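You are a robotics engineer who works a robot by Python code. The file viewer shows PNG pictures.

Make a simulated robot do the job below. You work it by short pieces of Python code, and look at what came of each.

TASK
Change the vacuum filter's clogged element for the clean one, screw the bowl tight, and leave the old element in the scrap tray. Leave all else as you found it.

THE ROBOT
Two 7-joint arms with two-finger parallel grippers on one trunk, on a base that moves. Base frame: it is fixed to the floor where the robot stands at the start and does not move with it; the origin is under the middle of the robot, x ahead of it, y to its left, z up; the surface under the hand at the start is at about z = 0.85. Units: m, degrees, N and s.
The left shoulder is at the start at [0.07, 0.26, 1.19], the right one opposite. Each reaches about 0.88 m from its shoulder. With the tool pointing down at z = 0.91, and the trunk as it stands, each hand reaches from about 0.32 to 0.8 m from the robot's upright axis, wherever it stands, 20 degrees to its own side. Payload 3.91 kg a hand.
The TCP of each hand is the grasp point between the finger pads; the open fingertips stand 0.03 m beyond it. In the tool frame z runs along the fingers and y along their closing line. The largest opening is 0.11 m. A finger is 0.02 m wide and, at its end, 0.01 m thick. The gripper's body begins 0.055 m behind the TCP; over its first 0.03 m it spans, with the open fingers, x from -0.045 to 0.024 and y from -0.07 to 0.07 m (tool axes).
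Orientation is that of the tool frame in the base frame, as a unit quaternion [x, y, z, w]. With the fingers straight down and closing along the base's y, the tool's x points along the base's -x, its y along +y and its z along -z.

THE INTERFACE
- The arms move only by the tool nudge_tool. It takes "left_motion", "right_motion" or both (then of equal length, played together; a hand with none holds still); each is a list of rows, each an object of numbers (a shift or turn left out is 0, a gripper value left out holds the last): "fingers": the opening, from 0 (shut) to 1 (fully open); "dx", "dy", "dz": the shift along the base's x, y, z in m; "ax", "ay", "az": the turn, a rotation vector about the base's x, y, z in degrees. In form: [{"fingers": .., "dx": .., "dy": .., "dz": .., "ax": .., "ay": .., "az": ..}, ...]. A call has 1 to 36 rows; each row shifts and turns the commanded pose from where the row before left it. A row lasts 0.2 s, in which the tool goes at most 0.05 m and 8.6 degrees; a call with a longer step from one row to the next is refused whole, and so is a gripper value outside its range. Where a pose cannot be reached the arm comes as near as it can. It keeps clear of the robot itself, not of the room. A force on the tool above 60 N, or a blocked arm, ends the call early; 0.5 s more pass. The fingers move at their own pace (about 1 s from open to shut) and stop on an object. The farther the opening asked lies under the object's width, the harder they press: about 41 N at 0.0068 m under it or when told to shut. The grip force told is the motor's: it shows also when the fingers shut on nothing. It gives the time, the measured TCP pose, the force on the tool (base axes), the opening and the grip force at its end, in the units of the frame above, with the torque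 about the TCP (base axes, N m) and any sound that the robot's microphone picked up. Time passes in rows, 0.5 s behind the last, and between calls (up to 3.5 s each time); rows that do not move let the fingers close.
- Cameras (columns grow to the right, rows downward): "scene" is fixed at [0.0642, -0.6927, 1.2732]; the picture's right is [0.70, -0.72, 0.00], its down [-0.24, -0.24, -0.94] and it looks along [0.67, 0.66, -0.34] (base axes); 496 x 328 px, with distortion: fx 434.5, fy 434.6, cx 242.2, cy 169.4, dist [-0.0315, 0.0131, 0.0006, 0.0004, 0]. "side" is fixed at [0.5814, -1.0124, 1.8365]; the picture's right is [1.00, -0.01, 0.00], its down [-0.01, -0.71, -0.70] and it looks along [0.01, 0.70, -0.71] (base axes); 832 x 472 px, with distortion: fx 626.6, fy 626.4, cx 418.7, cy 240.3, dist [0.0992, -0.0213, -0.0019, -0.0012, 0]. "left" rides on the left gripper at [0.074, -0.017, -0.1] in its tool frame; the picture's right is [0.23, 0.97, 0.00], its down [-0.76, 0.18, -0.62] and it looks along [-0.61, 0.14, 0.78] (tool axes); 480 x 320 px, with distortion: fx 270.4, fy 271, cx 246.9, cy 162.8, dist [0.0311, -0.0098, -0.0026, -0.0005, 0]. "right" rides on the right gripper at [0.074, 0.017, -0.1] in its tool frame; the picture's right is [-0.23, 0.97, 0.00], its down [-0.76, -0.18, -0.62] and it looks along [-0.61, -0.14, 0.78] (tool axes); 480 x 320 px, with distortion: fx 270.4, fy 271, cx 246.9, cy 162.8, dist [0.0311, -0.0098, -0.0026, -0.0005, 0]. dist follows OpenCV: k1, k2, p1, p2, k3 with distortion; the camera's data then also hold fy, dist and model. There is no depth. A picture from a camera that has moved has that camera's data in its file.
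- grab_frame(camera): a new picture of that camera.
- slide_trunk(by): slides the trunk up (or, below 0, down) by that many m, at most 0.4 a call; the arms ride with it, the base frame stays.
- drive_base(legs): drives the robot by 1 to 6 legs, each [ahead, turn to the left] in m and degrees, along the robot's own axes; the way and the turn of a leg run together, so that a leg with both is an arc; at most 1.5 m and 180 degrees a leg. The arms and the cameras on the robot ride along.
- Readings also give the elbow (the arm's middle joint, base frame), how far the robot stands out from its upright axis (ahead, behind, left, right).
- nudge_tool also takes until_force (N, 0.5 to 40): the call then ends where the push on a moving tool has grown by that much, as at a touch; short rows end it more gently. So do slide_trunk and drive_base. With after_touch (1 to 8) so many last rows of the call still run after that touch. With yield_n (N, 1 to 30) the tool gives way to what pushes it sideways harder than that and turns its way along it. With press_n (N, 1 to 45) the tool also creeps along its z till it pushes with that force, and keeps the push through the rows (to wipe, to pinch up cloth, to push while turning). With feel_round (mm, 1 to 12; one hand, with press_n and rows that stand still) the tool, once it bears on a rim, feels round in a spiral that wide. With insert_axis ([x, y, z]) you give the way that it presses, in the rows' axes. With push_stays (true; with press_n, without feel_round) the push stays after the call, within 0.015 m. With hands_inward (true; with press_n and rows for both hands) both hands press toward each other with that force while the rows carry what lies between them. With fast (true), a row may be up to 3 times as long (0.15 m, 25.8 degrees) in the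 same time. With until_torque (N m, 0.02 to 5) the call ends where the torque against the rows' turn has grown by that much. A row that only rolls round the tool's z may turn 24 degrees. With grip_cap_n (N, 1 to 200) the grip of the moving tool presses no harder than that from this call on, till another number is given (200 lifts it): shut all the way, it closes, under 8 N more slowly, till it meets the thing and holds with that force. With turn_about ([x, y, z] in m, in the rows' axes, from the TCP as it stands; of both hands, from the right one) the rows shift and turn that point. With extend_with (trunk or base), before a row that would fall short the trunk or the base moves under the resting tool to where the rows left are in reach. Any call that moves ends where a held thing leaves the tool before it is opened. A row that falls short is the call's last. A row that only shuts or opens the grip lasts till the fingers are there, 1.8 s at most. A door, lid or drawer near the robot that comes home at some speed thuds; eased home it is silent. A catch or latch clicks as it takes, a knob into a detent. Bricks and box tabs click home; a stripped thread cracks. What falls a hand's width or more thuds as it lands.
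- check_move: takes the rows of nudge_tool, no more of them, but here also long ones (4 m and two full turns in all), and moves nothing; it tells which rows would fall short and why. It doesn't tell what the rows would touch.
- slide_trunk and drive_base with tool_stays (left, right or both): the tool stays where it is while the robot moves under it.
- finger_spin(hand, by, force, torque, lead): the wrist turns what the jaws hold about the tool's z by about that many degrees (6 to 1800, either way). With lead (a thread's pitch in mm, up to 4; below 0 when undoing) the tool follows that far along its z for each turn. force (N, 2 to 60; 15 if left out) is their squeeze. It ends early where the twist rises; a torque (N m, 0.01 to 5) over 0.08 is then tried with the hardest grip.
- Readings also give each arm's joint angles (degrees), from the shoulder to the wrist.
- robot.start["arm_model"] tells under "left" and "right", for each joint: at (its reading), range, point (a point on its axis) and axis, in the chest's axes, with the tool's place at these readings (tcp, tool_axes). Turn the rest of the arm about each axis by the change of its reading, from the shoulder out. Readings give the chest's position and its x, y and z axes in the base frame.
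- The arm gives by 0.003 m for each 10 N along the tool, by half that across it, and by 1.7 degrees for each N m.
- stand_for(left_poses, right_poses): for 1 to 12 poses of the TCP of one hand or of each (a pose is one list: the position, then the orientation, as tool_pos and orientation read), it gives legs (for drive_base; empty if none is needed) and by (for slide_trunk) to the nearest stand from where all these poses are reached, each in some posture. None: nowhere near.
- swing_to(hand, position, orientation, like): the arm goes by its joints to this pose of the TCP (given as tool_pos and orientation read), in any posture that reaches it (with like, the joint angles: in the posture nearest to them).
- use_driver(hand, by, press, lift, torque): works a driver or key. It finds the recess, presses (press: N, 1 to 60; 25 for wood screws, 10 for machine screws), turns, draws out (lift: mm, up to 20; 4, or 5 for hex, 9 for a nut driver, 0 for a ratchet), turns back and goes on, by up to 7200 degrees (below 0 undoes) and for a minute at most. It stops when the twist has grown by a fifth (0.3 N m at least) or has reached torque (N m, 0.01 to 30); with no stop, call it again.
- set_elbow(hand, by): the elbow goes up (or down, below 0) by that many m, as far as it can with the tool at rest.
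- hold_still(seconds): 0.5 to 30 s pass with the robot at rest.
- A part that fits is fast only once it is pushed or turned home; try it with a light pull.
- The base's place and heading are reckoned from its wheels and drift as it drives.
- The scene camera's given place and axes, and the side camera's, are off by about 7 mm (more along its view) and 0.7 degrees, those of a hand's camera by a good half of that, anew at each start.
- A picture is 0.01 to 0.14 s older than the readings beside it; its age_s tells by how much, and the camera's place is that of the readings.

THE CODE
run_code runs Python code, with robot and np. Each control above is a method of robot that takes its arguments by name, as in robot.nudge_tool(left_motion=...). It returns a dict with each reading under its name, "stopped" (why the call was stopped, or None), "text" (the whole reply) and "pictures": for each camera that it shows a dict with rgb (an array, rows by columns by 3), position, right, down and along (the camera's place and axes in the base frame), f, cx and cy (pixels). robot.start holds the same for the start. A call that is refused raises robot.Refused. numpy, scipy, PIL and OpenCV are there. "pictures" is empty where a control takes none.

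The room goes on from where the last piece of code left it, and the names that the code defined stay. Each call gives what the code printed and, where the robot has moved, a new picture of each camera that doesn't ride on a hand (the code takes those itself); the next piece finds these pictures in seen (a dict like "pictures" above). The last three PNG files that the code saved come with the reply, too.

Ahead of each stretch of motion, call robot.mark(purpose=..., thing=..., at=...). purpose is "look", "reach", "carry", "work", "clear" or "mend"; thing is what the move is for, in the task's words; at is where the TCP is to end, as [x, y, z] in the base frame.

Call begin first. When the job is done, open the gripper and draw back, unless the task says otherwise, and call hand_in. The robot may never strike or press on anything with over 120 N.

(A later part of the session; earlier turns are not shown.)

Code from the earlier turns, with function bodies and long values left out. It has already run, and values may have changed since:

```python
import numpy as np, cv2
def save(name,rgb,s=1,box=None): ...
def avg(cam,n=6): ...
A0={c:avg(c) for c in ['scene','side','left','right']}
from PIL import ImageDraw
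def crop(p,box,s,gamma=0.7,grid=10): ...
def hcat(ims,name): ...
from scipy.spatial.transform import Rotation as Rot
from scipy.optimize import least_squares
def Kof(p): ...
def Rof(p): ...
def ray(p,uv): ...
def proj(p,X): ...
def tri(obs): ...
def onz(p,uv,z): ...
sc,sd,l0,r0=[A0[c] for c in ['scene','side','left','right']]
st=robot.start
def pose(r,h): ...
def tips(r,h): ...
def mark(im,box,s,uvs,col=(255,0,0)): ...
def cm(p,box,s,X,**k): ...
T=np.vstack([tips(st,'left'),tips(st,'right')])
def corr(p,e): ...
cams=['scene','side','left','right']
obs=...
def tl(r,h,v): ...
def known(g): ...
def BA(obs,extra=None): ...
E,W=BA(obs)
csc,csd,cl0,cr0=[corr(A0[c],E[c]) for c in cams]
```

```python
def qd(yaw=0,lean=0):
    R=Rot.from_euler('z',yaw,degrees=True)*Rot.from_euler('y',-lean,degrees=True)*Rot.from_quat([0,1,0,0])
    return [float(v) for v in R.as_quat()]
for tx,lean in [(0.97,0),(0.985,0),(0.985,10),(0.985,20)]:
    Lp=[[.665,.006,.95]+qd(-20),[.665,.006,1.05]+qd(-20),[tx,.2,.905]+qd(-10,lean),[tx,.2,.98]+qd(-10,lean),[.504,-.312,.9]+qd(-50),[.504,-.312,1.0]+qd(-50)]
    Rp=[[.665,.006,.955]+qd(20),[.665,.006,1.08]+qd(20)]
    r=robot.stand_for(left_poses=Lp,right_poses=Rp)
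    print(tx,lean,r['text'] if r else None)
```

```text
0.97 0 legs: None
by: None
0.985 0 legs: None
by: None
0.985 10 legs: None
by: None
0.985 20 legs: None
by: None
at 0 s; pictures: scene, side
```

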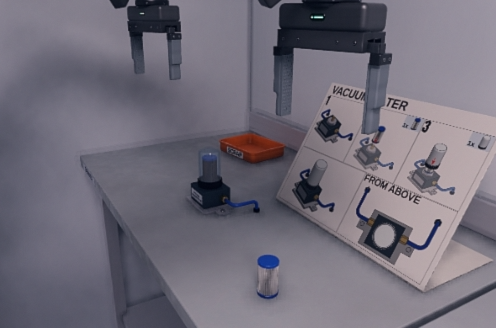

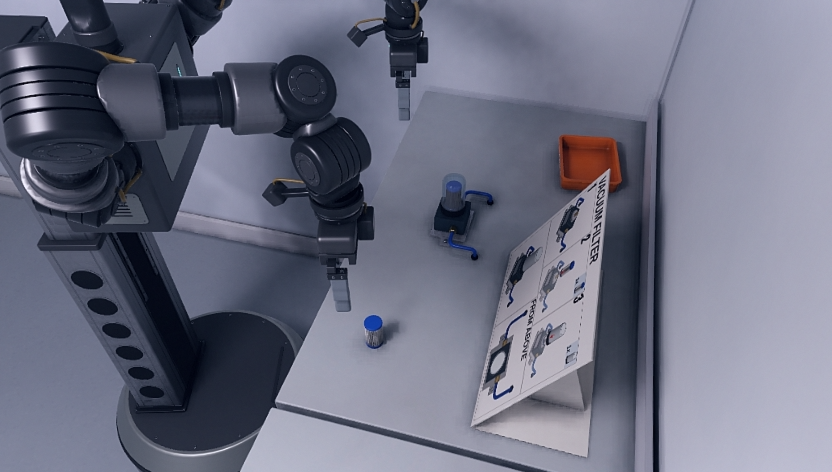

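```python
F=[[.665,.006,.95]+qd(-20),[.665,.006,1.05]+qd(-20)]
N=[[.504,-.312,.9]+qd(-50)]
Rp=[[.665,.006,.955]+qd(20),[.665,.006,1.08]+qd(20)]
def sf(n,**k):
    r=robot.stand_for(**k); print(n,r['text'].replace('\n',' '))
sf('LF',left_poses=F); sf('LN',left_poses=N); sf('RF',right_poses=Rp); sf('LFN',left_poses=F+N)
for lean in (0,20,35):
    Tt=[[.98,.2,.905]+qd(-10,lean)]
    sf('LT%d'%lean,left_poses=Tt); sf('LFT',left_poses=F+Tt); sf('LFTN',left_poses=F+Tt+N); sf('LFT RF',left_poses=F+Tt,right_poses=Rp)
AM=st['arm_model']
def fk(h,q,full=False):
    m=AM[h]; R=np.eye(3); t=np.zeros(3); pts=[];axs=[]
    for i in range(7):
        a=np.array(m['axis'][i]);a=a/np.linalg.norm(a);p=np.array(m['point'][i])
        pts.append(R@p+t); axs.append(R@a)
        Ri=Rot.from_rotvec(a*np.radians(q[i]-m['at'][i])).as_matrix()
        t=R@(p-Ri@p)+t; R=R@Ri
    P_=R@np.array(m['tcp'])+t; Q=R@np.array(m['tool_axes']).T
    return (P_,Q,np.array(pts),np.array(axs)) if full else (P_,Q)
def ik(h,p,Q,q0,w=0.0005):
    lo,hi=np.array(AM[h]['range']).T
    def f(q):
        a,B=fk(h,q); return np.r_[(a-p)*10,Rot.from_matrix(B@Q.T).as_rotvec()*2,w*np.radians(q-q0)]
    s=least_squares(f,np.clip(q0,lo+.1,hi-.1),bounds=(lo,hi),max_nfev=60)
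    return s.x,np.linalg.norm(s.fun[:3])/10,np.degrees(np.linalg.norm(s.fun[3:6])/2)
print(fk('left',AM['left']['at'],True)[2])
```

```text
LF legs: [[0.0, -45.0], [0.1061, 0.0], [0.0, 45.0]] by: 0.0
LN legs: [[0.0, -71.6], [0.2372, 0.0], [0.0, 71.6]] by: 0.0
RF legs: [[0.0, 26.6], [0.1677, 0.0], [0.0, -26.6]] by: 0.0
LFN legs: [[0.0, -71.6], [0.2372, 0.0], [0.0, 71.6]] by: 0.0
LT0 legs: [[0.0, 18.4], [0.2372, 0.0], [0.0, -48.4]] by: -0.1
LFT legs: [[0.0, 18.4], [0.2372, 0.0], [0.0, -48.4]] by: -0.1
LFTN legs: [[0.0, 33.7], [0.2704, 0.0], [0.0, -93.7]] by: 0.0
LFT RF legs: None by: None
LT20 legs: [[0.0, 18.4], [0.2372, 0.0], [0.0, -48.4]] by: 0.0
LFT legs: [[0.0, 18.4], [0.2372, 0.0], [0.0, -33.4]] by: -0.1
LFTN legs: [[0.0, 26.6], [0.1677, 0.0], [0.0, -86.6]] by: -0.1
LFT RF legs: [[0.0, 18.4], [0.2372, 0.0], [0.0, -18.4]] by: 0.0
LT35 legs: [[0.0, 18.4], [0.2372, 0.0], [0.0, -33.4]] by: 0.0
LFT legs: [[0.0, 18.4], [0.2372, 0.0], [0.0, -33.4]] by: -0.1
LFTN legs: [[0.0, -26.6], [0.1677, 0.0], [0.0, -3.4]] by: -0.2
LFT RF legs: [[0.0, 18.4], [0.2372, 0.0], [0.0, -18.4]] by: -0.1
[[6.980e-02 1.880e-01 1.000e-04]
 [6.980e-02 2.604e-01 0.000e+00]
 [1.576e-01 2.509e-01 7.140e-02]
 [3.693e-01 2.011e-01 2.257e-01]
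 [5.126e-01 1.610e-02 2.312e-01]
 [5.630e-01 4.280e-02 1.787e-01]
 [5.631e-01 4.280e-02 1.237e-01]]
at 0 s; pictures: scene, side
```

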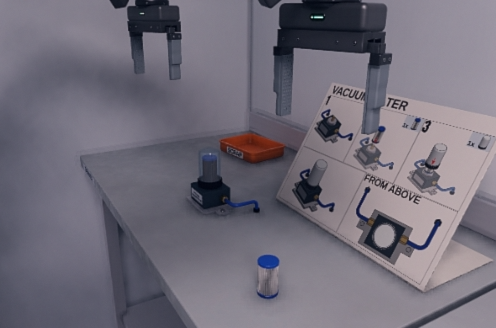

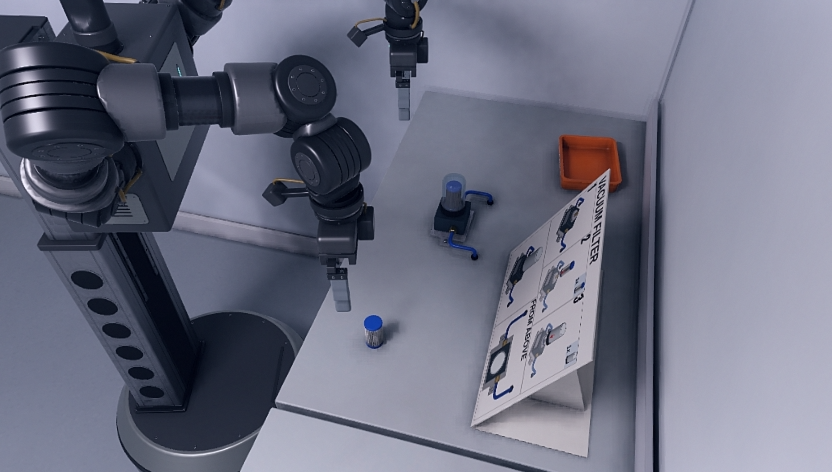

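```python
q=np.array(AM['left']['at'],float)
for e in [2,10,20,30,40,50,64,90,120,144]:
    q[3]=e; pts=fk('left',q,True)[2]; print(e,round(np.linalg.norm(pts[5]-pts[1]),3),end=' | ')
print()
def tochest(stand,p,quat):
    x,y,th,dz=stand; Rz=Rot.from_euler('z',th,degrees=True).as_matrix()
    return Rz.T@(np.array(p)-[x,y,1.19+dz]),Rz.T@Rot.from_quat(quat).as_matrix()
def track(h,stand,poses,q0,n=5):
    q=np.array(q0,float); a,B=fk(h,q); out=[]
    for ps in poses:
        p,Q=tochest(stand,ps[:3],ps[3:]); rv=Rot.from_matrix(Q@B.T).as_rotvec()
        for k in range(1,n+1):
            q,e,er=ik(h,a+(p-a)*k/n,Rot.from_rotvec(rv*k/n).as_matrix()@B,q,0.003)
        a,B=p,Q; out.append((q.round(0),round(e*1000,1),round(er,1)))
    return out
for stand in [(0.14,0.0,-15,-0.05),(0.15,0.02,-20,-0.05),(0.14,0,0,-0.05)]:
  for lean in (0,20,30):
    print(stand,lean)
    for o in track('left',stand,[[.665,.006,.95]+qd(-10,lean),[.975,.19,.9]+qd(0,lean),[.504,-.312,.9]+qd(-50,lean)],AM['left']['at']): print('  ',o)
  print('  R',track('right',stand,[[.665,.006,.955]+qd(0)],AM['right']['at']))
```

```text
2 0.625 | 10 0.627 | 20 0.626 | 30 0.62 | 40 0.61 | 50 0.595 | 64 0.568 | 90 0.497 | 120 0.39 | 144 0.293 | 
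(0.14, 0.0, -15, -0.05) 0
   (array([105.,  20., -99., 100., -84.,  15., 172.]), np.float64(7.2), np.float64(3.2))
   (array([  96.,   12., -147.,   22.,  -57.,   50.,  132.]), np.float64(21.3), np.float64(8.2))
   (array([ 97., -23., -94.,  71., -78.,   7., 150.]), np.float64(20.8), np.float64(7.8))
(0.14, 0.0, -15, -0.05) 20
   (array([101.,  26., -92., 111., -84.,  -4., 172.]), np.float64(24.6), np.float64(11.1))
   (array([  96.,   21., -116.,   34.,  -63.,   12.,  124.]), np.float64(0.0), np.float64(0.0))
   (array([ 92., -23., -90.,  81., -81., -16., 157.]), np.float64(3.9), np.float64(1.5))
(0.14, 0.0, -15, -0.05) 30
   (array([ 97.,  29., -88., 118., -84., -16., 172.]), np.float64(31.4), np.float64(14.3))
   (array([  93.,   32., -101.,   54.,  -60.,  -11.,  127.]), np.float64(0.0), np.float64(0.0))
   (array([ 94., -23., -94.,  88., -77., -25., 165.]), np.float64(0.0), np.float64(0.0))
  R [(array([-66., 147.,  70., 123., -33.,   5., 170.]), np.float64(200.1), np.float64(41.1))]
(0.15, 0.02, -20, -0.05) 0
   (array([105.,  24., -99., 102., -84.,  17., 172.]), np.float64(16.2), np.float64(7.1))
   (array([  97.,   16., -147.,   24.,  -63.,   51.,  129.]), np.float64(11.1), np.float64(4.4))
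   (array([ 97., -23., -95.,  69., -80.,   8., 152.]), np.float64(15.4), np.float64(5.8))
(0.15, 0.02, -20, -0.05) 20
   (array([101.,  30., -92., 114., -84.,  -2., 172.]), np.float64(33.4), np.float64(15.0))
   (array([  97.,   34., -107.,   51.,  -67.,    0.,  129.]), np.float64(0.0), np.float64(0.0))
   (array([ 95., -23., -93.,  80., -80., -14., 162.]), np.float64(0.0), np.float64(0.0))
(0.15, 0.02, -20, -0.05) 30
   (array([ 96.,  34., -87., 122., -84., -15., 172.]), np.float64(40.0), np.float64(18.2))
   (array([ 94.,  41., -99.,  66., -63., -16., 133.]), np.float64(0.0), np.float64(0.0))
   (array([ 92., -21., -92.,  88., -81., -28., 168.]), np.float64(0.0), np.float64(0.0))
  R [(array([-66., 147.,  70., 125., -31.,   5., 167.]), np.float64(213.9), np.float64(42.4))]
(0.14, 0, 0, -0.05) 0
   (array([ 112.,   -2., -111.,   85.,  -71.,   23.,  167.]), np.float64(0.0), np.float64(0.0))
   (array([  95.,   -4., -147.,   19.,  -45.,   48.,  141.]), np.float64(48.6), np.float64(16.8))
   (array([ 93., -23., -92.,  80., -65.,   1., 144.]), np.float64(63.4), np.float64(22.1))
(0.14, 0, 0, -0.05) 20
   (array([101.,   4., -92.,  99., -84.,  -8., 172.]), np.float64(6.3), np.float64(2.8))
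   (array([  93.,   -5., -147.,   16.,  -41.,   39.,  142.]), np.float64(17.6), np.float64(5.5))
   (array([ 87., -23., -89.,  85., -66., -19., 141.]), np.float64(41.7), np.float64(14.8))
(0.14, 0, 0, -0.05) 30
   (array([ 98.,   7., -90., 104., -84., -19., 172.]), np.float64(14.0), np.float64(6.2))
   (array([  91.,   -6., -147.,   15.,  -38.,   34.,  143.]), np.float64(1.5), np.float64(0.4))
   (array([ 81., -23., -87.,  88., -66., -32., 137.]), np.float64(31.3), np.float64(11.7))
  R [(array([-66., 147.,  68., 117., -44.,  10., 172.]), np.float64(111.3), np.float64(30.5))]
at 0 s; pictures: none, as the robot has not moved
```

```python
import time
# fast FK
def rodr(a,t):
    K=np.array([[0,-a[2],a[1]],[a[2],0,-a[0]],[-a[1],a[0],0]]); return np.eye(3)+np.sin(t)*K+(1-np.cos(t))*K@K
MM={h:(np.array(AM[h]['axis'])/np.linalg.norm(AM[h]['axis'],axis=1)[:,None],np.array(AM[h]['point']),np.array(AM[h]['at']),np.array(AM[h]['tcp']),np.array(AM[h]['tool_axes']).T,np.array(AM[h]['range'])) for h in ('left','right')}
def fk(h,q,full=False):
    A,Pp,at,tcp,TA,_=MM[h]; R=np.eye(3); t=np.zeros(3); pts=np.zeros((7,3));axs=np.zeros((7,3))
    for i in range(7):
        pts[i]=R@Pp[i]+t; axs[i]=R@A[i]; Ri=rodr(A[i],np.radians(q[i]-at[i])); t=R@(Pp[i]-Ri@Pp[i])+t; R=R@Ri
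    return (R@tcp+t,R@TA,pts,axs) if full else (R@tcp+t,R@TA)
def ik2(h,p,Q,q0,it=60,null=0.15,free7=False):
    lo,hi=MM[h][5].T; q=np.clip(np.array(q0,float),lo,hi); mid=(lo+hi)/2; hw=(hi-lo)/2
    for k in range(it):
        a,B,pts,axs=fk(h,q,True)
        e=np.r_[(p-a)*3,cv2.Rodrigues(Q@B.T)[0].ravel()]
        J=np.vstack([np.cross(axs,a-pts).T*3,axs.T])
        Ji=J.T@np.linalg.inv(J@J.T+1e-3*np.eye(6))
        g=-((q-mid)/hw)**5*(null if k<it-10 else 0)
        dq=Ji@e+(np.eye(7)-Ji@J)@g
        n=np.abs(dq).max(); dq*=min(1,.3/n) if n>0 else 1
        q=np.clip(q+np.degrees(dq),lo,hi)
    a,B,pts,axs=fk(h,q,True)
    return q,np.linalg.norm(p-a)+.1*np.linalg.norm(cv2.Rodrigues(Q@B.T)[0]),min((q-lo).min(),(hi-q).min()),pts[3]
rng=np.random.default_rng(0)
def gik(h,stand,ps,n=10):
    p,Q=tochest(stand,ps[:3],ps[3:]); lo,hi=MM[h][5].T; out=[]
    for i in range(n):
        q,e,m,el=ik2(h,p,Q,rng.uniform(lo,hi)*.8+.1*(lo+hi))
        if e<.002 and not any(np.abs(q-o[0]).max()<25 for o in out): out.append((q.round(0),round(m),el.round(2)))
    return sorted(out,key=lambda o:-o[1])
t0=time.time()
stand=(0.15,0.02,-15,-0.05)
for nm,h,ps in [('RF','right',[.665,.006,.955]+qd(20)),('RN','right',[.504,-.312,.9]+qd(0)),('LF0','left',[.665,.006,.95]+qd(-30)),('LF25','left',[.665,.006,.95]+qd(-30,25)),('LT25','left',[.975,.19,.9]+qd(-5,25)),('LN0','left',[.504,-.312,.9]+qd(-65,0)),('LN25','left',[.504,-.312,.9]+qd(-65,25))]:
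    print(nm)
    for o in gik(h,stand,ps): print('   ',o)
print(time.time()-t0)
o,d=ray(csc,(124,313))
for z in (.2,.3,.4,.5,.6): print(z,onz(csc,(124,313),z))
print('leg',onz(csc,(118,222),.82),onz(csc,(103,198),.82))
for z in (.2,.25,.3,.35): print('base',z,[onz(csd,uv,z) for uv in [(297,355),(235,313),(128,400),(200,462)]])
```

```text
RF
    (array([ 112.,  -21., -110.,   66.,  -73.,   30.,  143.]), 2, array([ 0.39, -0.1 ,  0.12]))
RN
    (array([ 110.,   34., -114.,  127.,  -70.,    6.,  166.]), 6, array([ 0.38, -0.45,  0.1 ]))
LF0
    (array([ 113.,   16., -110.,  105.,  -71.,   18.,  163.]), 9, array([0.42, 0.34, 0.14]))
LF25
LT25
    (array([ 61.,   4.,  -1.,  54.,  56., -90., -49.]), 25, array([ 0.41,  0.29, -0.16]))
    (array([ 88.,  29., -81.,  46., -71., -17., 112.]), 13, array([ 0.42,  0.42, -0.01]))
LN0
LN25
    (array([ 95., -23., -94.,  82., -70., -15., 144.]), 0, array([0.41, 0.08, 0.03]))
1.8739066123962402
0.2 [0.7038 0.5643 0.2   ]
0.3 [0.6442 0.4474 0.3   ]
0.4 [0.5847 0.3305 0.4   ]
0.5 [0.5252 0.2135 0.5   ]
0.6 [0.4656 0.0966 0.6   ]
leg [0.4916 0.1258 0.82  ] [0.5335 0.2712 0.82  ]
base 0.2 [array([0.2175, 0.0984, 0.2   ]), array([-0.0032,  0.2637,  0.2   ]), array([-0.2412, -0.0439,  0.2   ]), array([ 0.006 , -0.2336,  0.2   ])]
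base 0.25 [array([0.2287, 0.0646, 0.25  ]), array([0.0147, 0.2248, 0.25  ]), array([-0.216 , -0.0734,  0.25  ]), array([ 0.0237, -0.2573,  0.25  ])]
base 0.3 [array([0.2399, 0.0307, 0.3   ]), array([0.0326, 0.1859, 0.3   ]), array([-0.1907, -0.1029,  0.3   ]), array([ 0.0413, -0.281 ,  0.3   ])]
base 0.35 [array([ 0.251 , -0.0031,  0.35  ]), array([0.0506, 0.147 , 0.35  ]), array([-0.1655, -0.1324,  0.35  ]), array([ 0.059 , -0.3047,  0.35  ])]
at 0 s; pictures: none, as the robot has not moved
```

```python
def ik5(h,p,zdir,q0,it=70,null=0.3):
    lo,hi=MM[h][5].T; q=np.clip(np.array(q0,float),lo,hi); mid=(lo+hi)/2; hw=(hi-lo)/2
    for k in range(it):
        a,B,pts,axs=fk(h,q,True); z=B[:,2]
        e=np.r_[(p-a)*3,B[:,:2].T@np.cross(z,zdir)]
        J=np.vstack([np.cross(axs,a-pts).T*3,B[:,:2].T@axs.T])
        Ji=J.T@np.linalg.inv(J@J.T+1e-3*np.eye(5))
        m=np.minimum(q-lo,hi-q); g=-np.sign(q-mid)*np.exp(-m/15)*(null if k<it-8 else 0); g[6]=0
        dq=Ji@e+(np.eye(7)-Ji@J)@g
        n=np.abs(dq).max(); dq*=min(1,.3/n) if n>0 else 1
        q=np.clip(q+np.degrees(dq),lo,hi)
    a,B,pts,axs=fk(h,q,True)
    return q,np.linalg.norm(p-a)+.1*np.linalg.norm(B[:,2]-zdir),np.minimum(q-lo,hi-q)[:6].min(),pts[3]
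seeds=[[112,0,-110,70,-70,30,0],[50,20,-20,60,30,-90,0],[70,40,-60,70,-20,-70,0],[-25,140,25,100,-65,45,0],[50,10,20,60,60,-60,0],[20,70,-30,70,-20,-70,0]]
def best(h,stand,ps):
    p,Q=tochest(stand,ps[:3],ps[3:]); out=[]
    for s in seeds:
        q,e,m,el=ik5(h,p,Q[:,2],s)
        if e<.002 and not any(np.abs(q-o[0])[:6].max()<25 for o in out): out.append((q.round(0).astype(int),round(m),el.round(2)))
    return sorted(out,key=lambda o:-o[1])
for stand in [(0.16,0.0,0,0),(0.16,0.0,-15,0),(0.16,0.0,-15,0.1),(0.16,0.0,-15,-0.1),(0.15,0.0,-30,0)]:
  print(stand)
  for nm,h,ps in [('RF','right',[.665,.006,.955]+qd(20)),('RFup','right',[.665,.006,1.06]+qd(20)),('LF0','left',[.665,.006,.95]+qd(-30)),('LF15','left',[.665,.006,.95]+qd(-30,15)),('LT0','left',[.975,.19,.9]+qd(-5,0)),('LT15','left',[.975,.19,.9]+qd(-5,15)),('LN0','left',[.504,-.312,.9]+qd(-65,0)),('LN15','left',[.504,-.312,.9]+qd(-65,15))]:
    print('  ',nm,*[(o[0][:6].tolist(),o[1]) for o in best(h,stand,ps)])
```

```text
(0.16, 0.0, 0, 0)
   RF ([112, -5, -118, 90, -60, 21], 18)
   RFup ([125, -4, -118, 90, -59, 35], 19)
   LF0 ([111, -3, -119, 92, -60, 20], 20)
   LF15 ([110, 3, -115, 105, -57, -1], 26)
   LT0
   LT15
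   LN0
   LN15
(0.16, 0.0, -15, 0)
   RF
   RFup
   LF0 ([113, 16, -121, 110, -60, 13], 24)
   LF15 ([113, 19, -119, 121, -60, -7], 23)
   LT0 ([73, 11, 3, 19, -1, -92], 17)
   LT15 ([93, 21, -121, 36, -60, 18], 24) ([59, 12, 11, 48, -39, -93], 22) ([56, 9, 4, 53, 16, -95], 20)
   LN0
   LN15
(0.16, 0.0, -15, 0.1)
   RF
   RFup
   LF0 ([99, 16, -121, 104, -61, 1], 23)
   LF15 ([97, 20, -119, 115, -60, -20], 24)
   LT0
   LT15 ([53, 9, 7, 42, -3, -80], 32) ([82, 15, -132, 23, -47, 27], 15)
   LN0
   LN15
(0.16, 0.0, -15, -0.1)
   RF
   RFup
   LF0 ([126, 16, -120, 110, -61, 27], 23)
   LF15 ([127, 21, -117, 122, -59, 8], 22)
   LT0 ([78, 12, 7, 26, -18, -105], 10) ([77, 11, 0, 28, 9, -106], 9)
   LT15 ([104, 21, -127, 38, -65, 26], 19) ([63, 11, 0, 57, 14, -106], 9) ([64, 10, 14, 55, -26, -106], 9)
   LN0
   LN15
(0.15, 0.0, -30, 0)
   RF
   RFup
   LF0 ([115, 37, -123, 124, -64, 7], 20) ([-59, 147, 46, 124, -55, 8], 0)
   LF15 ([116, 38, -124, 135, -64, -12], 9) ([-58, 147, 45, 135, -54, -13], 0)
   LT0 ([65, 31, 26, 27, -67, -103], 12) ([63, 26, -4, 34, 61, -108], 7) ([95, 33, -142, 29, -65, 44], 5) ([53, 25, 13, 53, 12, -111], 4) ([54, 24, 24, 53, -17, -111], 4)
   LT15 ([97, 51, -115, 61, -63, 4], 21) ([44, 22, 18, 71, 13, -105], 10) ([45, 20, 28, 71, -15, -105], 10)
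   LN0 ([103, -17, -116, 82, -62, 17], 6)
   LN15 ([102, -11, -112, 96, -60, -5], 12)
at 0 s; pictures: none, as the robot has not moved
```

```python
def arc(s,th):
    t=np.radians(th); return s*np.sin(t)/t, s*(1-np.cos(t))/t
for s,th,dz in [(.15,-25,0),(.16,-30,0),(.15,-35,0),(.16,-35,0),(.15,-40,0),(.16,-35,.05),(.16,-35,-.05)]:
    x,y=arc(s,th); stand=(x,y,th,dz)
    print(s,th,dz,'edge',round(.445-(x*.963-y*.267),3))
    for nm,p in [('F',[.665,.006,.955]),('Fup',[.665,.006,1.06]),('spotL',[.68,.16,.905]),('spotR',[.585,-.125,.905]),('T',[.98,.19,.9]),('Tup',[.98,.19,.97]),('N',[.504,-.312,.9]),('Nup',[.504,-.312,1.0])]:
        pp,Q=tochest(stand,p,qd(-120))
        q,e,m,el=ik5('left',pp,Q[:,2],seeds[0])
        a,B=fk('left',q); q[6]+=np.degrees(Rot.from_matrix(Q@B.T).as_rotvec()[2])
        print('   ',nm,q.round(0),round(e*1000,1),round(m),el.round(2))
```

```text
0.15 -25 0 edge 0.296
    F [ 116.   35. -123.  122.  -64.    9.   78.] 0.0 20 [0.37 0.45 0.13]
    Fup [ 131.   34. -124.  121.  -66.   25.   77.] 0.0 18 [0.33 0.45 0.2 ]
    spotL [ 111.   61. -125.  125.  -71.   -1.   56.] 0.0 13 [0.27 0.58 0.06]
    spotR [ 107.   11. -120.  116.  -59.    4.   97.] 0.0 25 [0.43 0.31 0.1 ]
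    T [  93.   25. -147.   21.  -46.   64.   18.] 112.1 0 [ 0.42  0.4  -0.01]
    Tup [ 103.   25. -147.   26.  -51.   69.   19.] 161.4 0 [0.42 0.4  0.05]
    N [ 104.  -18. -115.   84.  -62.   15.   98.] 0.0 5 [0.41 0.12 0.07]
    Nup [ 119.  -17. -113.   88.  -59.   28.  102.] 0.0 6 [0.39 0.12 0.16]
0.16 -30 0 edge 0.287
    F [ 118.   43. -124.  129.  -66.    7.   81.] 0.0 15 [0.34 0.5  0.12]
    Fup [ 135.   42. -125.  129.  -68.   23.   81.] 0.0 15 [0.29 0.5  0.2 ]
    spotL [ 113.   71. -125.  130.  -76.   -2.   56.] 0.0 8 [0.21 0.61 0.04]
    spotR [ 108.   17. -121.  124.  -60.    1.  102.] 0.0 20 [0.43 0.35 0.1 ]
    T [  95.   36. -145.   28.  -63.   47.    2.] 0.0 2 [0.39 0.47 0.  ]
    Tup [ 102.   34. -147.   26.  -71.   52.   -3.] 29.2 0 [0.39 0.46 0.04]
    N [ 105.  -12. -115.   94.  -61.   12.  106.] 0.0 11 [0.43 0.16 0.08]
    Nup [ 119.  -10. -113.   97.  -58.   25.  109.] 0.0 13 [0.4  0.16 0.17]
0.15 -35 0 edge 0.298
    F [ 120.   51. -126.  132.  -69.    6.   81.] 0.0 12 [0.3  0.54 0.11]
    Fup [ 138.   50. -127.  131.  -72.   23.   80.] 0.0 12 [0.26 0.53 0.18]
    spotL [ 112.   81. -120.  131.  -82.   -3.   53.] 0.0 2 [0.15 0.63 0.02]
    spotR [ 108.   25. -122.  128.  -61.   -1.  103.] 0.0 16 [0.41 0.39 0.09]
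    T [  95.   43. -143.   27.  -66.   45.   -2.] 0.0 4 [0.36 0.5  0.  ]
    Tup [ 103.   41. -147.   26.  -73.   51.   -7.] 24.1 0 [0.37 0.5  0.04]
    N [ 105.   -5. -117.  100.  -60.   11.  109.] 0.0 18 [0.43 0.2  0.09]
    Nup [ 119.   -4. -115.  103.  -58.   23.  112.] 0.0 19 [0.4  0.21 0.17]
0.16 -35 0 edge 0.288
    F [ 120.   52. -126.  134.  -69.    5.   83.] 0.0 10 [0.3  0.54 0.11]
    Fup [ 138.   50. -126.  133.  -72.   23.   82.] 0.0 11 [0.26 0.54 0.18]
    spotL [ 112.   83. -119.  133.  -83.   -3.   54.] 0.0 1 [0.15 0.63 0.01]
    spotR [ 108.   24. -122.  130.  -61.   -2.  106.] 0.0 14 [0.41 0.39 0.1 ]
    T [  96.   46. -135.   32.  -70.   36.   -4.] 0.0 12 [0.35 0.52 0.01]
    Tup [ 105.   45. -142.   32.  -76.   40.   -8.] 0.0 5 [0.35 0.51 0.05]
    N [ 105.   -5. -117.  101.  -60.   10.  111.] 0.0 18 [0.43 0.2  0.09]
    Nup [ 120.   -4. -114.  104.  -57.   23.  113.] 0.0 19 [0.4  0.21 0.18]
0.15 -40 0 edge 0.299
    F [ 123.   61. -127.  136.  -73.    5.   81.] 0.0 8 [0.25 0.58 0.1 ]
    Fup [ 143.   58. -129.  136.  -78.   24.   81.] 0.0 6 [0.22 0.57 0.16]
    spotL [ 65.  92. -70. 133. -84.  -3.  50.] 7.9 0 [0.09 0.64 0.  ]
    spotR [ 109.   32. -123.  133.  -63.   -4.  106.] 0.0 11 [0.39 0.44 0.09]
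    T [  97.   53. -135.   31.  -71.   36.   -8.] 0.0 12 [0.32 0.55 0.01]
    Tup [ 106.   51. -144.   30.  -78.   40.  -12.] 0.0 3 [0.32 0.54 0.05]
    N [ 106.    1. -118.  106.  -59.    8.  113.] 0.0 24 [0.44 0.24 0.09]
    Nup [ 120.    3. -116.  109.  -58.   21.  116.] 0.0 26 [0.4  0.25 0.18]
0.16 -35 0.05 edge 0.288
    F [ 110.   52. -125.  132.  -68.   -3.   81.] 0.0 12 [0.31 0.54 0.07]
    Fup [ 130.   51. -126.  135.  -71.   15.   83.] 0.0 9 [0.28 0.54 0.15]
    spotL [  95.   82. -114.  129.  -75.  -11.   51.] 0.0 9 [ 0.15  0.63 -0.  ]
    spotR [ 100.   24. -122.  126.  -62.   -8.  103.] 0.0 18 [0.42 0.39 0.05]
    T [  89.   45. -134.   29.  -63.   38.   -1.] 0.0 13 [ 0.35  0.51 -0.03]
    Tup [  99.   46. -136.   33.  -72.   36.   -5.] 0.0 11 [0.35 0.52 0.02]
    N [  98.   -6. -117.   97.  -61.    4.  108.] 0.0 17 [0.44 0.19 0.04]
    Nup [ 113.   -5. -115.  103.  -58.   16.  113.] 0.0 18 [0.42 0.2  0.13]
0.16 -35 -0.05 edge 0.288
    F [ 129.   51. -126.  135.  -71.   14.   83.] 0.0 9 [0.28 0.54 0.15]
    Fup [ 146.   49. -127.  130.  -74.   32.   80.] 0.0 10 [0.23 0.53 0.21]
    spotL [ 132.   82. -129.  136.  -84.    6.   57.] 26.5 0 [0.14 0.63 0.04]
    spotR [ 116.   25. -121.  132.  -60.    6.  107.] 0.0 12 [0.4  0.39 0.14]
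    T [ 103.   46. -139.   33.  -75.   38.   -7.] 0.0 8 [0.35 0.52 0.04]
    Tup [ 109.   41. -147.   27.  -80.   50.  -11.] 38.4 0 [0.36 0.49 0.07]
    N [ 113.   -5. -115.  103.  -58.   16.  113.] 0.0 18 [0.42 0.2  0.13]
    Nup [ 126.   -3. -113.  104.  -57.   30.  113.] 0.0 20 [0.38 0.21 0.21]
at 0 s; pictures: none, as the robot has not moved
```

```python
for s,th,dz in [(.19,-25,0),(.19,-28,0),(.2,-28,0),(.19,-32,0),(.19,-28,.05)]:
    x,y=arc(s,th); stand=(x,y,th,dz)
    print(s,th,dz,round(x,3),round(y,3),'edge',round(.445-(x*.963-y*.267),3))
    for nm,p in [('F',[.665,.006,.955]),('Fup',[.665,.006,1.06]),('spotL',[.70,.16,.905]),('spotR',[.60,-.125,.905]),('T',[.99,.18,.9]),('Tup',[.99,.18,.95]),('N',[.504,-.312,.9]),('Nup',[.504,-.312,1.0])]:
        pp,Q=tochest(stand,p,qd(-120))
        q,e,m,el=ik5('left',pp,Q[:,2],[100,30,-125,60,-65,25,0])
        a,B=fk('left',q); q[6]+=np.degrees(Rot.from_matrix(Q@B.T).as_rotvec()[2])
        print('   ',nm,q.round(0),round(e*1000,1),round(m),el.round(2))
save('a.png',(255*(sd['rgb']/255.)**0.5).astype(np.uint8),3,(0,150,400,472))
```

```text
0.19 -25 0 0.184 -0.041 edge 0.257
    F [ 117.   35. -123.  130.  -64.    6.   86.] 0.0 14 [0.37 0.45 0.13]
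    Fup [ 133.   35. -121.  130.  -65.   24.   85.] 0.0 14 [0.32 0.46 0.21]
    spotL [ 112.   63. -125.  129.  -72.   -2.   58.] 0.0 12 [0.26 0.58 0.06]
    spotR [ 108.   10. -119.  121.  -59.    2.  102.] 0.0 23 [0.43 0.3  0.1 ]
    T [  95.   30. -140.   31.  -66.   42.    3.] 0.0 7 [0.41 0.43 0.01]
    Tup [ 101.   30. -143.   32.  -70.   45.    1.] 0.0 4 [0.41 0.43 0.04]
    N [ 104.  -19. -113.   91.  -62.   13.  106.] 0.0 4 [0.41 0.11 0.07]
    Nup [ 120.  -18. -110.   94.  -58.   26.  109.] 0.0 5 [0.38 0.12 0.17]
0.19 -28 0 0.183 -0.046 edge 0.257
    F [ 118.   40. -124.  134.  -65.    5.   87.] 0.0 10 [0.35 0.48 0.13]
    Fup [ 135.   40. -122.  133.  -66.   23.   87.] 0.0 11 [0.3  0.48 0.2 ]
    spotL [ 113.   69. -125.  131.  -75.   -3.   57.] 0.0 9 [0.22 0.6  0.05]
    spotR [ 108.   14. -120.  125.  -59.    1.  104.] 0.0 19 [0.43 0.33 0.1 ]
    T [  96.   37. -133.   35.  -69.   35.    1.] 0.0 14 [0.39 0.47 0.01]
    Tup [ 103.   37. -137.   37.  -73.   37.   -1.] 0.0 10 [0.38 0.47 0.05]
    N [ 105.  -16. -113.   95.  -61.   12.  109.] 0.0 7 [0.42 0.13 0.08]
    Nup [ 120.  -14. -111.   99.  -58.   25.  112.] 0.0 9 [0.39 0.14 0.17]
0.2 -28 0 0.192 -0.048 edge 0.247
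    F [ 118.   39. -124.  136.  -65.    5.   89.] 0.0 8 [0.35 0.48 0.13]
    Fup [ 135.   40. -122.  135.  -66.   23.   89.] 0.0 9 [0.3  0.48 0.21]
    spotL [ 113.   69. -125.  133.  -75.   -3.   59.] 0.0 9 [0.22 0.61 0.04]
    spotR [ 108.   13. -120.  127.  -59.   -0.  106.] 0.0 17 [0.43 0.32 0.1 ]
    T [  98.   41. -130.   42.  -70.   29.    2.] 0.0 14 [0.37 0.49 0.02]
    Tup [ 104.   40. -133.   43.  -74.   32.    1.] 0.0 10 [0.37 0.49 0.05]
    N [ 105.  -16. -113.   97.  -61.   11.  111.] 0.0 7 [0.42 0.13 0.08]
    Nup [ 120.  -14. -110.  100.  -58.   24.  114.] 0.0 9 [0.39 0.14 0.17]
0.19 -32 0 0.18 -0.052 edge 0.258
    F [ 119.   46. -125.  138.  -67.    4.   88.] 0.0 6 [0.32 0.52 0.12]
    Fup [ 137.   46. -124.  137.  -69.   23.   88.] 0.0 7 [0.27 0.52 0.2 ]
    spotL [ 114.   78. -123.  133.  -79.   -3.   56.] 0.0 5 [0.17 0.62 0.03]
    spotR [ 108.   19. -121.  130.  -60.   -2.  107.] 0.0 14 [0.42 0.36 0.1 ]
    T [  98.   46. -129.   41.  -71.   28.   -0.] 0.0 13 [0.35 0.52 0.02]
    Tup [ 105.   46. -133.   42.  -75.   31.   -1.] 0.0 9 [0.35 0.52 0.05]
    N [ 105.  -11. -115.  101.  -60.   10.  113.] 0.0 12 [0.43 0.16 0.08]
    Nup [ 120.   -9. -112.  104.  -57.   23.  116.] 0.0 14 [0.39 0.17 0.18]
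0.19 -28 0.05 0.183 -0.046 edge 0.257
    F [ 109.   39. -124.  131.  -64.   -3.   85.] 0.0 13 [0.37 0.48 0.08]
    Fup [ 127.   40. -123.  134.  -65.   15.   87.] 0.0 10 [0.33 0.48 0.17]
    spotL [ 100.   69. -121.  127.  -71.  -10.   54.] 0.0 13 [0.23 0.6  0.01]
    spotR [ 100.   14. -121.  121.  -60.   -6.  101.] 0.0 23 [0.44 0.32 0.05]
    T [  90.   36. -133.   31.  -64.   36.    2.] 0.0 14 [ 0.39  0.46 -0.02]
    Tup [  96.   37. -133.   35.  -69.   35.    1.] 0.0 14 [0.39 0.47 0.01]
    N [  97.  -16. -115.   91.  -63.    6.  105.] 0.0 7 [0.42 0.13 0.03]
    Nup [ 112.  -15. -112.   98.  -59.   18.  111.] 0.0 8 [0.41 0.13 0.13]
at 0 s; pictures: a.png
```

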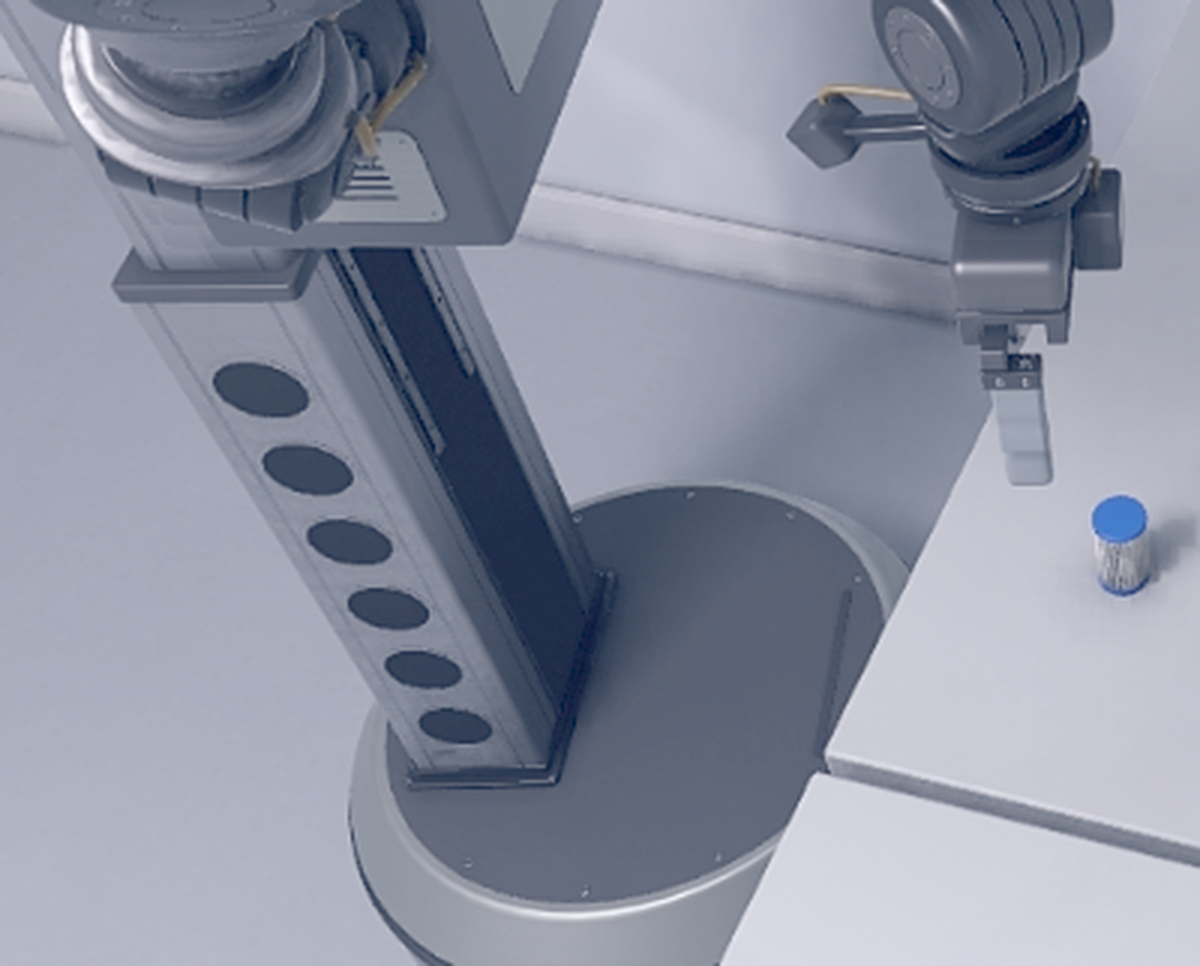

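```python
robot.mark(purpose="reach",thing="the vacuum filter's bowl",at=[0.665,0.006,0.96])
r=robot.drive_base(legs=[[0.18,-30]])
print(r['text']); last=r
```

```text
time_s: 2.3
left_tool_pos: [0.6817, -0.2893, 1.178]
left_orientation: [0.257, 0.967, 0.001, 0.0]
left_wrist_force: [0.1, -1.0, -0.3]
left_moment: [0.02, -0.02, 0.02]
left_width: 0.1099
left_finger_force: 0.0
left_joint angles: [129.0, -4.8, -116.2, 64.0, -83.7, 47.3, 152.0]
left_elbow: [0.5911, -0.0541, 1.4137]
right_tool_pos: [0.3874, -0.643, 1.1776]
right_orientation: [0.256, 0.967, 0.0, -0.001]
right_wrist_force: [0.9, -0.9, 0.0]
right_moment: [0.0, -0.02, -0.03]
right_width: 0.1103
right_finger_force: 0.2
right_joint angles: [-25.0, 146.1, 25.3, 100.2, -65.1, 45.3, 136.2]
right_elbow: [0.1421, -0.5609, 1.4685]
trunk travel left (down, up): [-0.7, 0.24]
robot x, y, heading: [0.1699, -0.0467, -29.8]
stands out: [0.618, 0.284, 0.323, 0.543]
chest position: [0.1718, -0.0476, 1.1902]
chest axes: [[0.8684, -0.4959, -0.0012], [0.4959, 0.8684, 0.0008], [0.0006, -0.0013, 1.0]]
at 2 s; pictures: scene, side
```

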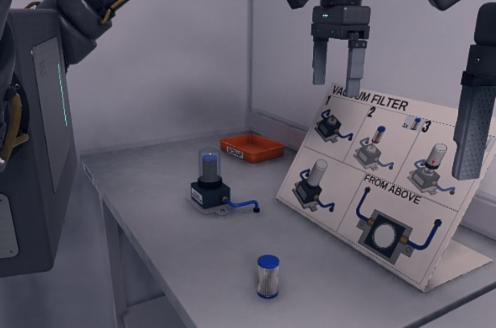

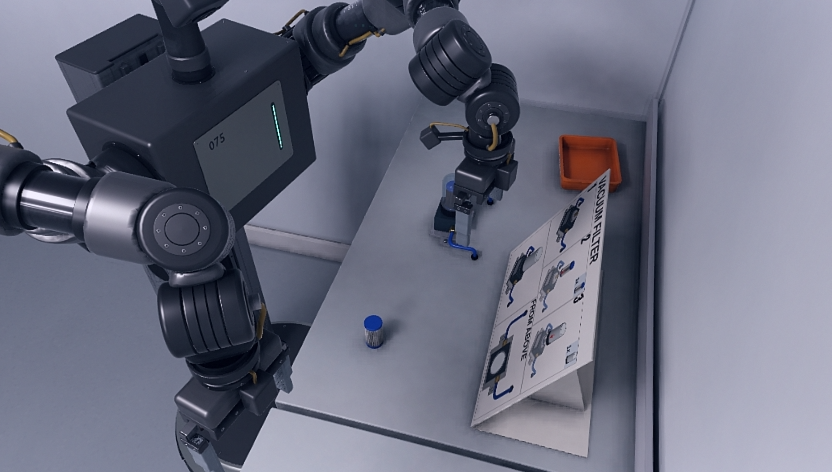

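```python
from scipy.interpolate import PchipInterpolator
def Ryaw(y): return Rot.from_quat(qd(y))
def plan(p0,R0,wps,R1=None,fingers=None,step=0.04,astep=7.5,n=None,ease=True,rot_end=1.0):
    pts=np.vstack([p0]+[np.array(w,float) for w in wps])
    d=np.r_[0,np.cumsum(np.linalg.norm(np.diff(pts,axis=0),axis=1))]
    if d[-1]<1e-6: dense=np.repeat(pts[:1],200,0); L=0; s=np.linspace(0,1,200)
    else:
        dense=PchipInterpolator(d,pts)(np.linspace(0,d[-1],200)); s=np.r_[0,np.cumsum(np.linalg.norm(np.diff(dense,axis=0),axis=1))]; L=s[-1]; s=s/L
    rv=np.zeros(3) if R1 is None else np.degrees((R1*R0.inv()).as_rotvec())
    if n is None: n=max(1,int(np.ceil(max(L/step,np.linalg.norm(rv)/astep/rot_end)))+(1 if ease else 0))
    w=np.ones(n)
    if ease and n>2: w[0]=w[-1]=.5
    u=np.r_[0,np.cumsum(w)/w.sum()]
    Pp=np.array([np.interp(u,s,dense[:,k]) for k in range(3)]).T; ur=np.minimum(u/rot_end,1)
    rows=[]
    for i in range(n):
        dp=Pp[i+1]-Pp[i]; a=rv*(ur[i+1]-ur[i])
        row=dict(dx=float(dp[0]),dy=float(dp[1]),dz=float(dp[2]),ax=float(a[0]),ay=float(a[1]),az=float(a[2]))
        if fingers is not None: row['fingers']=float(fingers)
        rows.append(row)
    return rows
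def cur(r=None):
    r=r or last; return np.array(r['left_tool_pos'],float),Rot.from_quat(r['left_orientation'])
def show(r):
    print({k:r[k] for k in ['time_s','stopped','left_tool_pos','left_orientation','left_wrist_force','left_moment','left_width','left_finger_force','left_joint angles']})
    print([l for l in r['text'].split('\n') if not l.startswith(('left_','right_','chest','trunk','stands','time_s'))])
p,R=cur()
seq=[([.665,.006,1.05],-120),([.665,.006,.955],-120),([.665,.006,1.06],-120),([.60,-.125,1.0],-120),([.60,-.125,.905],-120),([.665,.006,1.03],-120),([.985,.18,.95],-120),([.985,.18,.9],-120),([.985,.18,.96],-120),([.665,.006,1.05],-120),([.504,-.312,1.0],-120),([.504,-.312,.895],-120)]
rows=[]
for w,y in seq:
    rows+=plan(p,R,[w],Ryaw(y),n=1,ease=False); p=np.array(w);R=Ryaw(y)
print(robot.check_move(left_motion=rows)['text'])
A1={c:avg(c,4) for c in ['scene','side','left']}; st1=last
crop(A1['scene'],(290,70,496,220),6,grid=0).save('a.png'); save('b.png',A1['left']['rgb'][::-1,::-1],2)
```

```text
every row is in reach
at 2 s; pictures: scene, side, a.png, b.png
```

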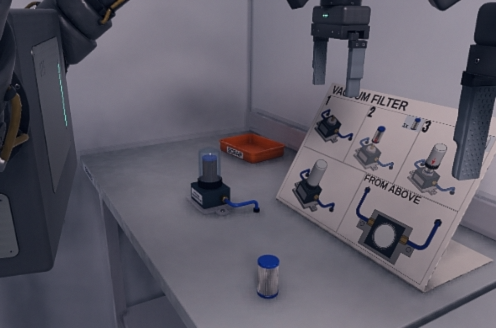

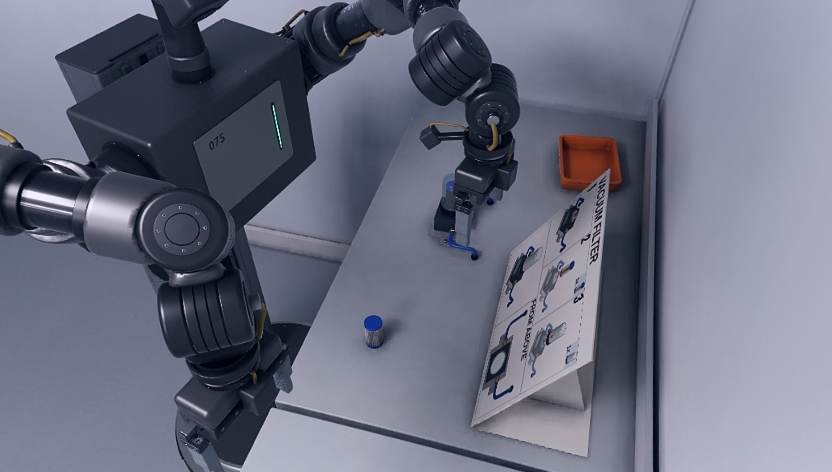

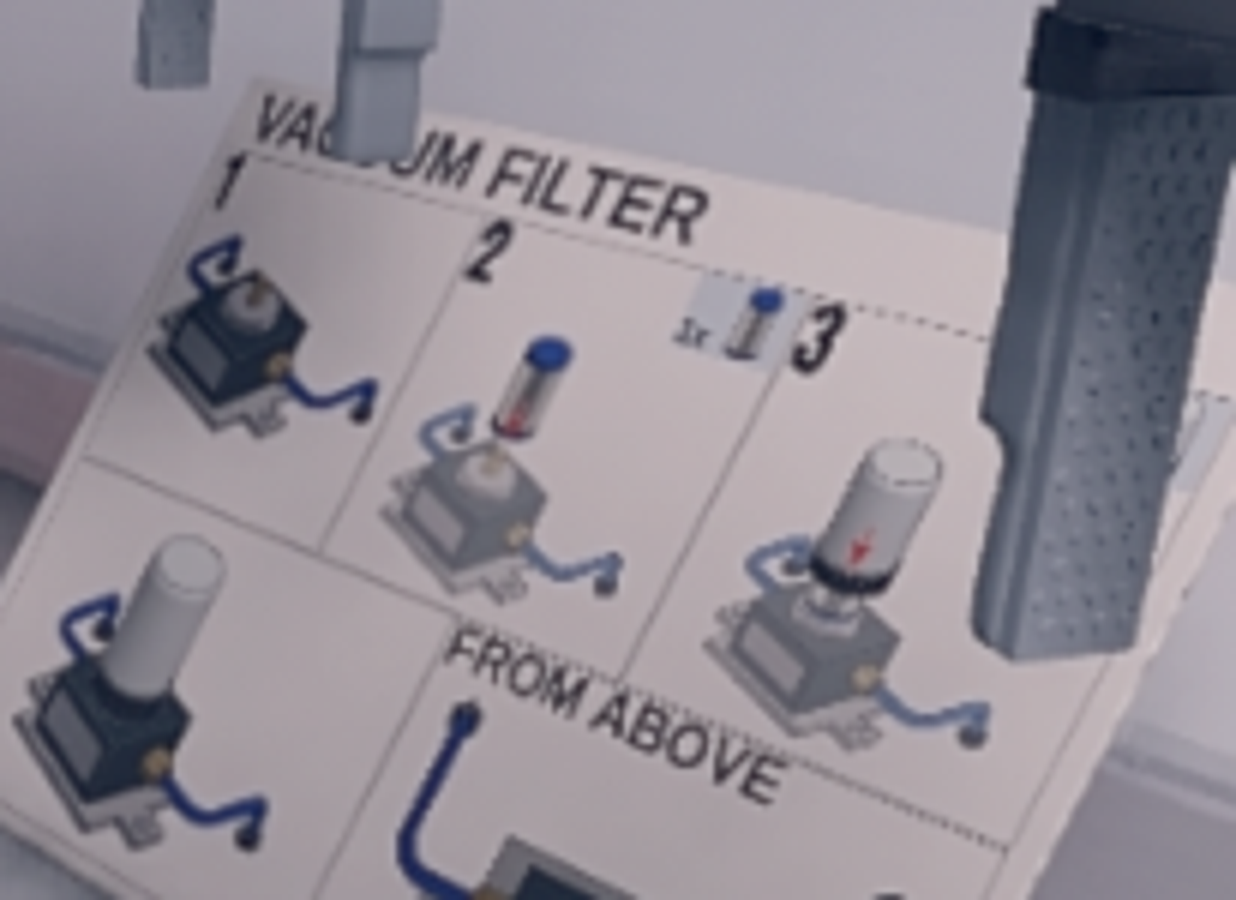

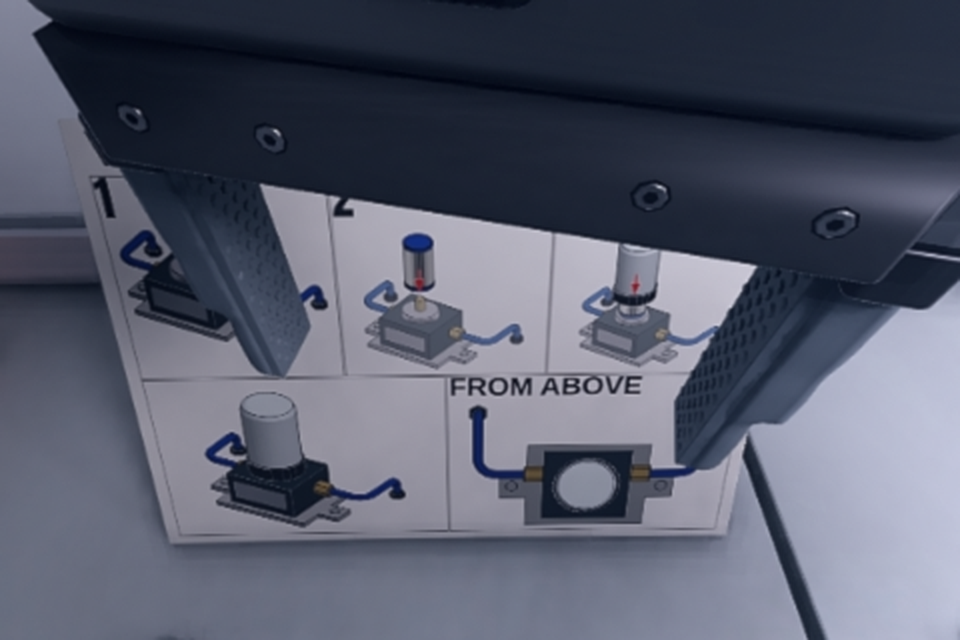

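```python
def go(wps,yaw=None,fingers=None,R1=None,kw={},tail=[],**k):
    global last,cmdP,cmdR
    R1=R1 if R1 is not None else (Ryaw(yaw) if yaw is not None else None)
    rows=plan(cmdP,cmdR,wps,R1,fingers,**k)+tail
    last=robot.nudge_tool(left_motion=rows,**kw); show(last)
    if last['stopped'] or kw: cmdP,cmdR=cur()
    else:
        cmdP=np.array(wps[-1],float); cmdR=R1 if R1 is not None else cmdR
    print('cmd-meas mm',((cmdP-cur()[0])*1000).round(1),np.degrees((cmdR*cur()[1].inv()).as_rotvec()).round(2))
    return last
cmdP,cmdR=cur()
robot.mark(purpose="reach",thing="the vacuum filter's bowl",at=[0.665,0.006,0.96])
go([[0.664,-0.08,1.10],[0.665,0.006,1.04]],yaw=-120,fingers=0.75)
A2={c:avg(c,4) for c in ['scene','side','left']}; st2=last
save('a.png',A2['left']['rgb'],3)
```

```text
{'time_s': 5.5, 'stopped': None, 'left_tool_pos': [0.6641, 0.0075, 1.0406], 'left_orientation': [0.866, 0.499, 0.0, 0.0], 'left_wrist_force': [0.7, -0.2, 0.1], 'left_moment': [0.04, -0.02, 0.03], 'left_width': 0.0829, 'left_finger_force': 0.1, 'left_joint angles': [132.8, 42.7, -124.1, 133.4, -67.2, 20.1, 85.1]}
["left joints allow a turn about the tool's z of: [250.0, -80.0]", 'robot x, y, heading: [0.1699, -0.0467, -29.8]']
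cmd-meas mm [ 0.9 -1.5 -0.6] [0.  0.  0.1]
at 6 s; pictures: scene, side, a.png
```

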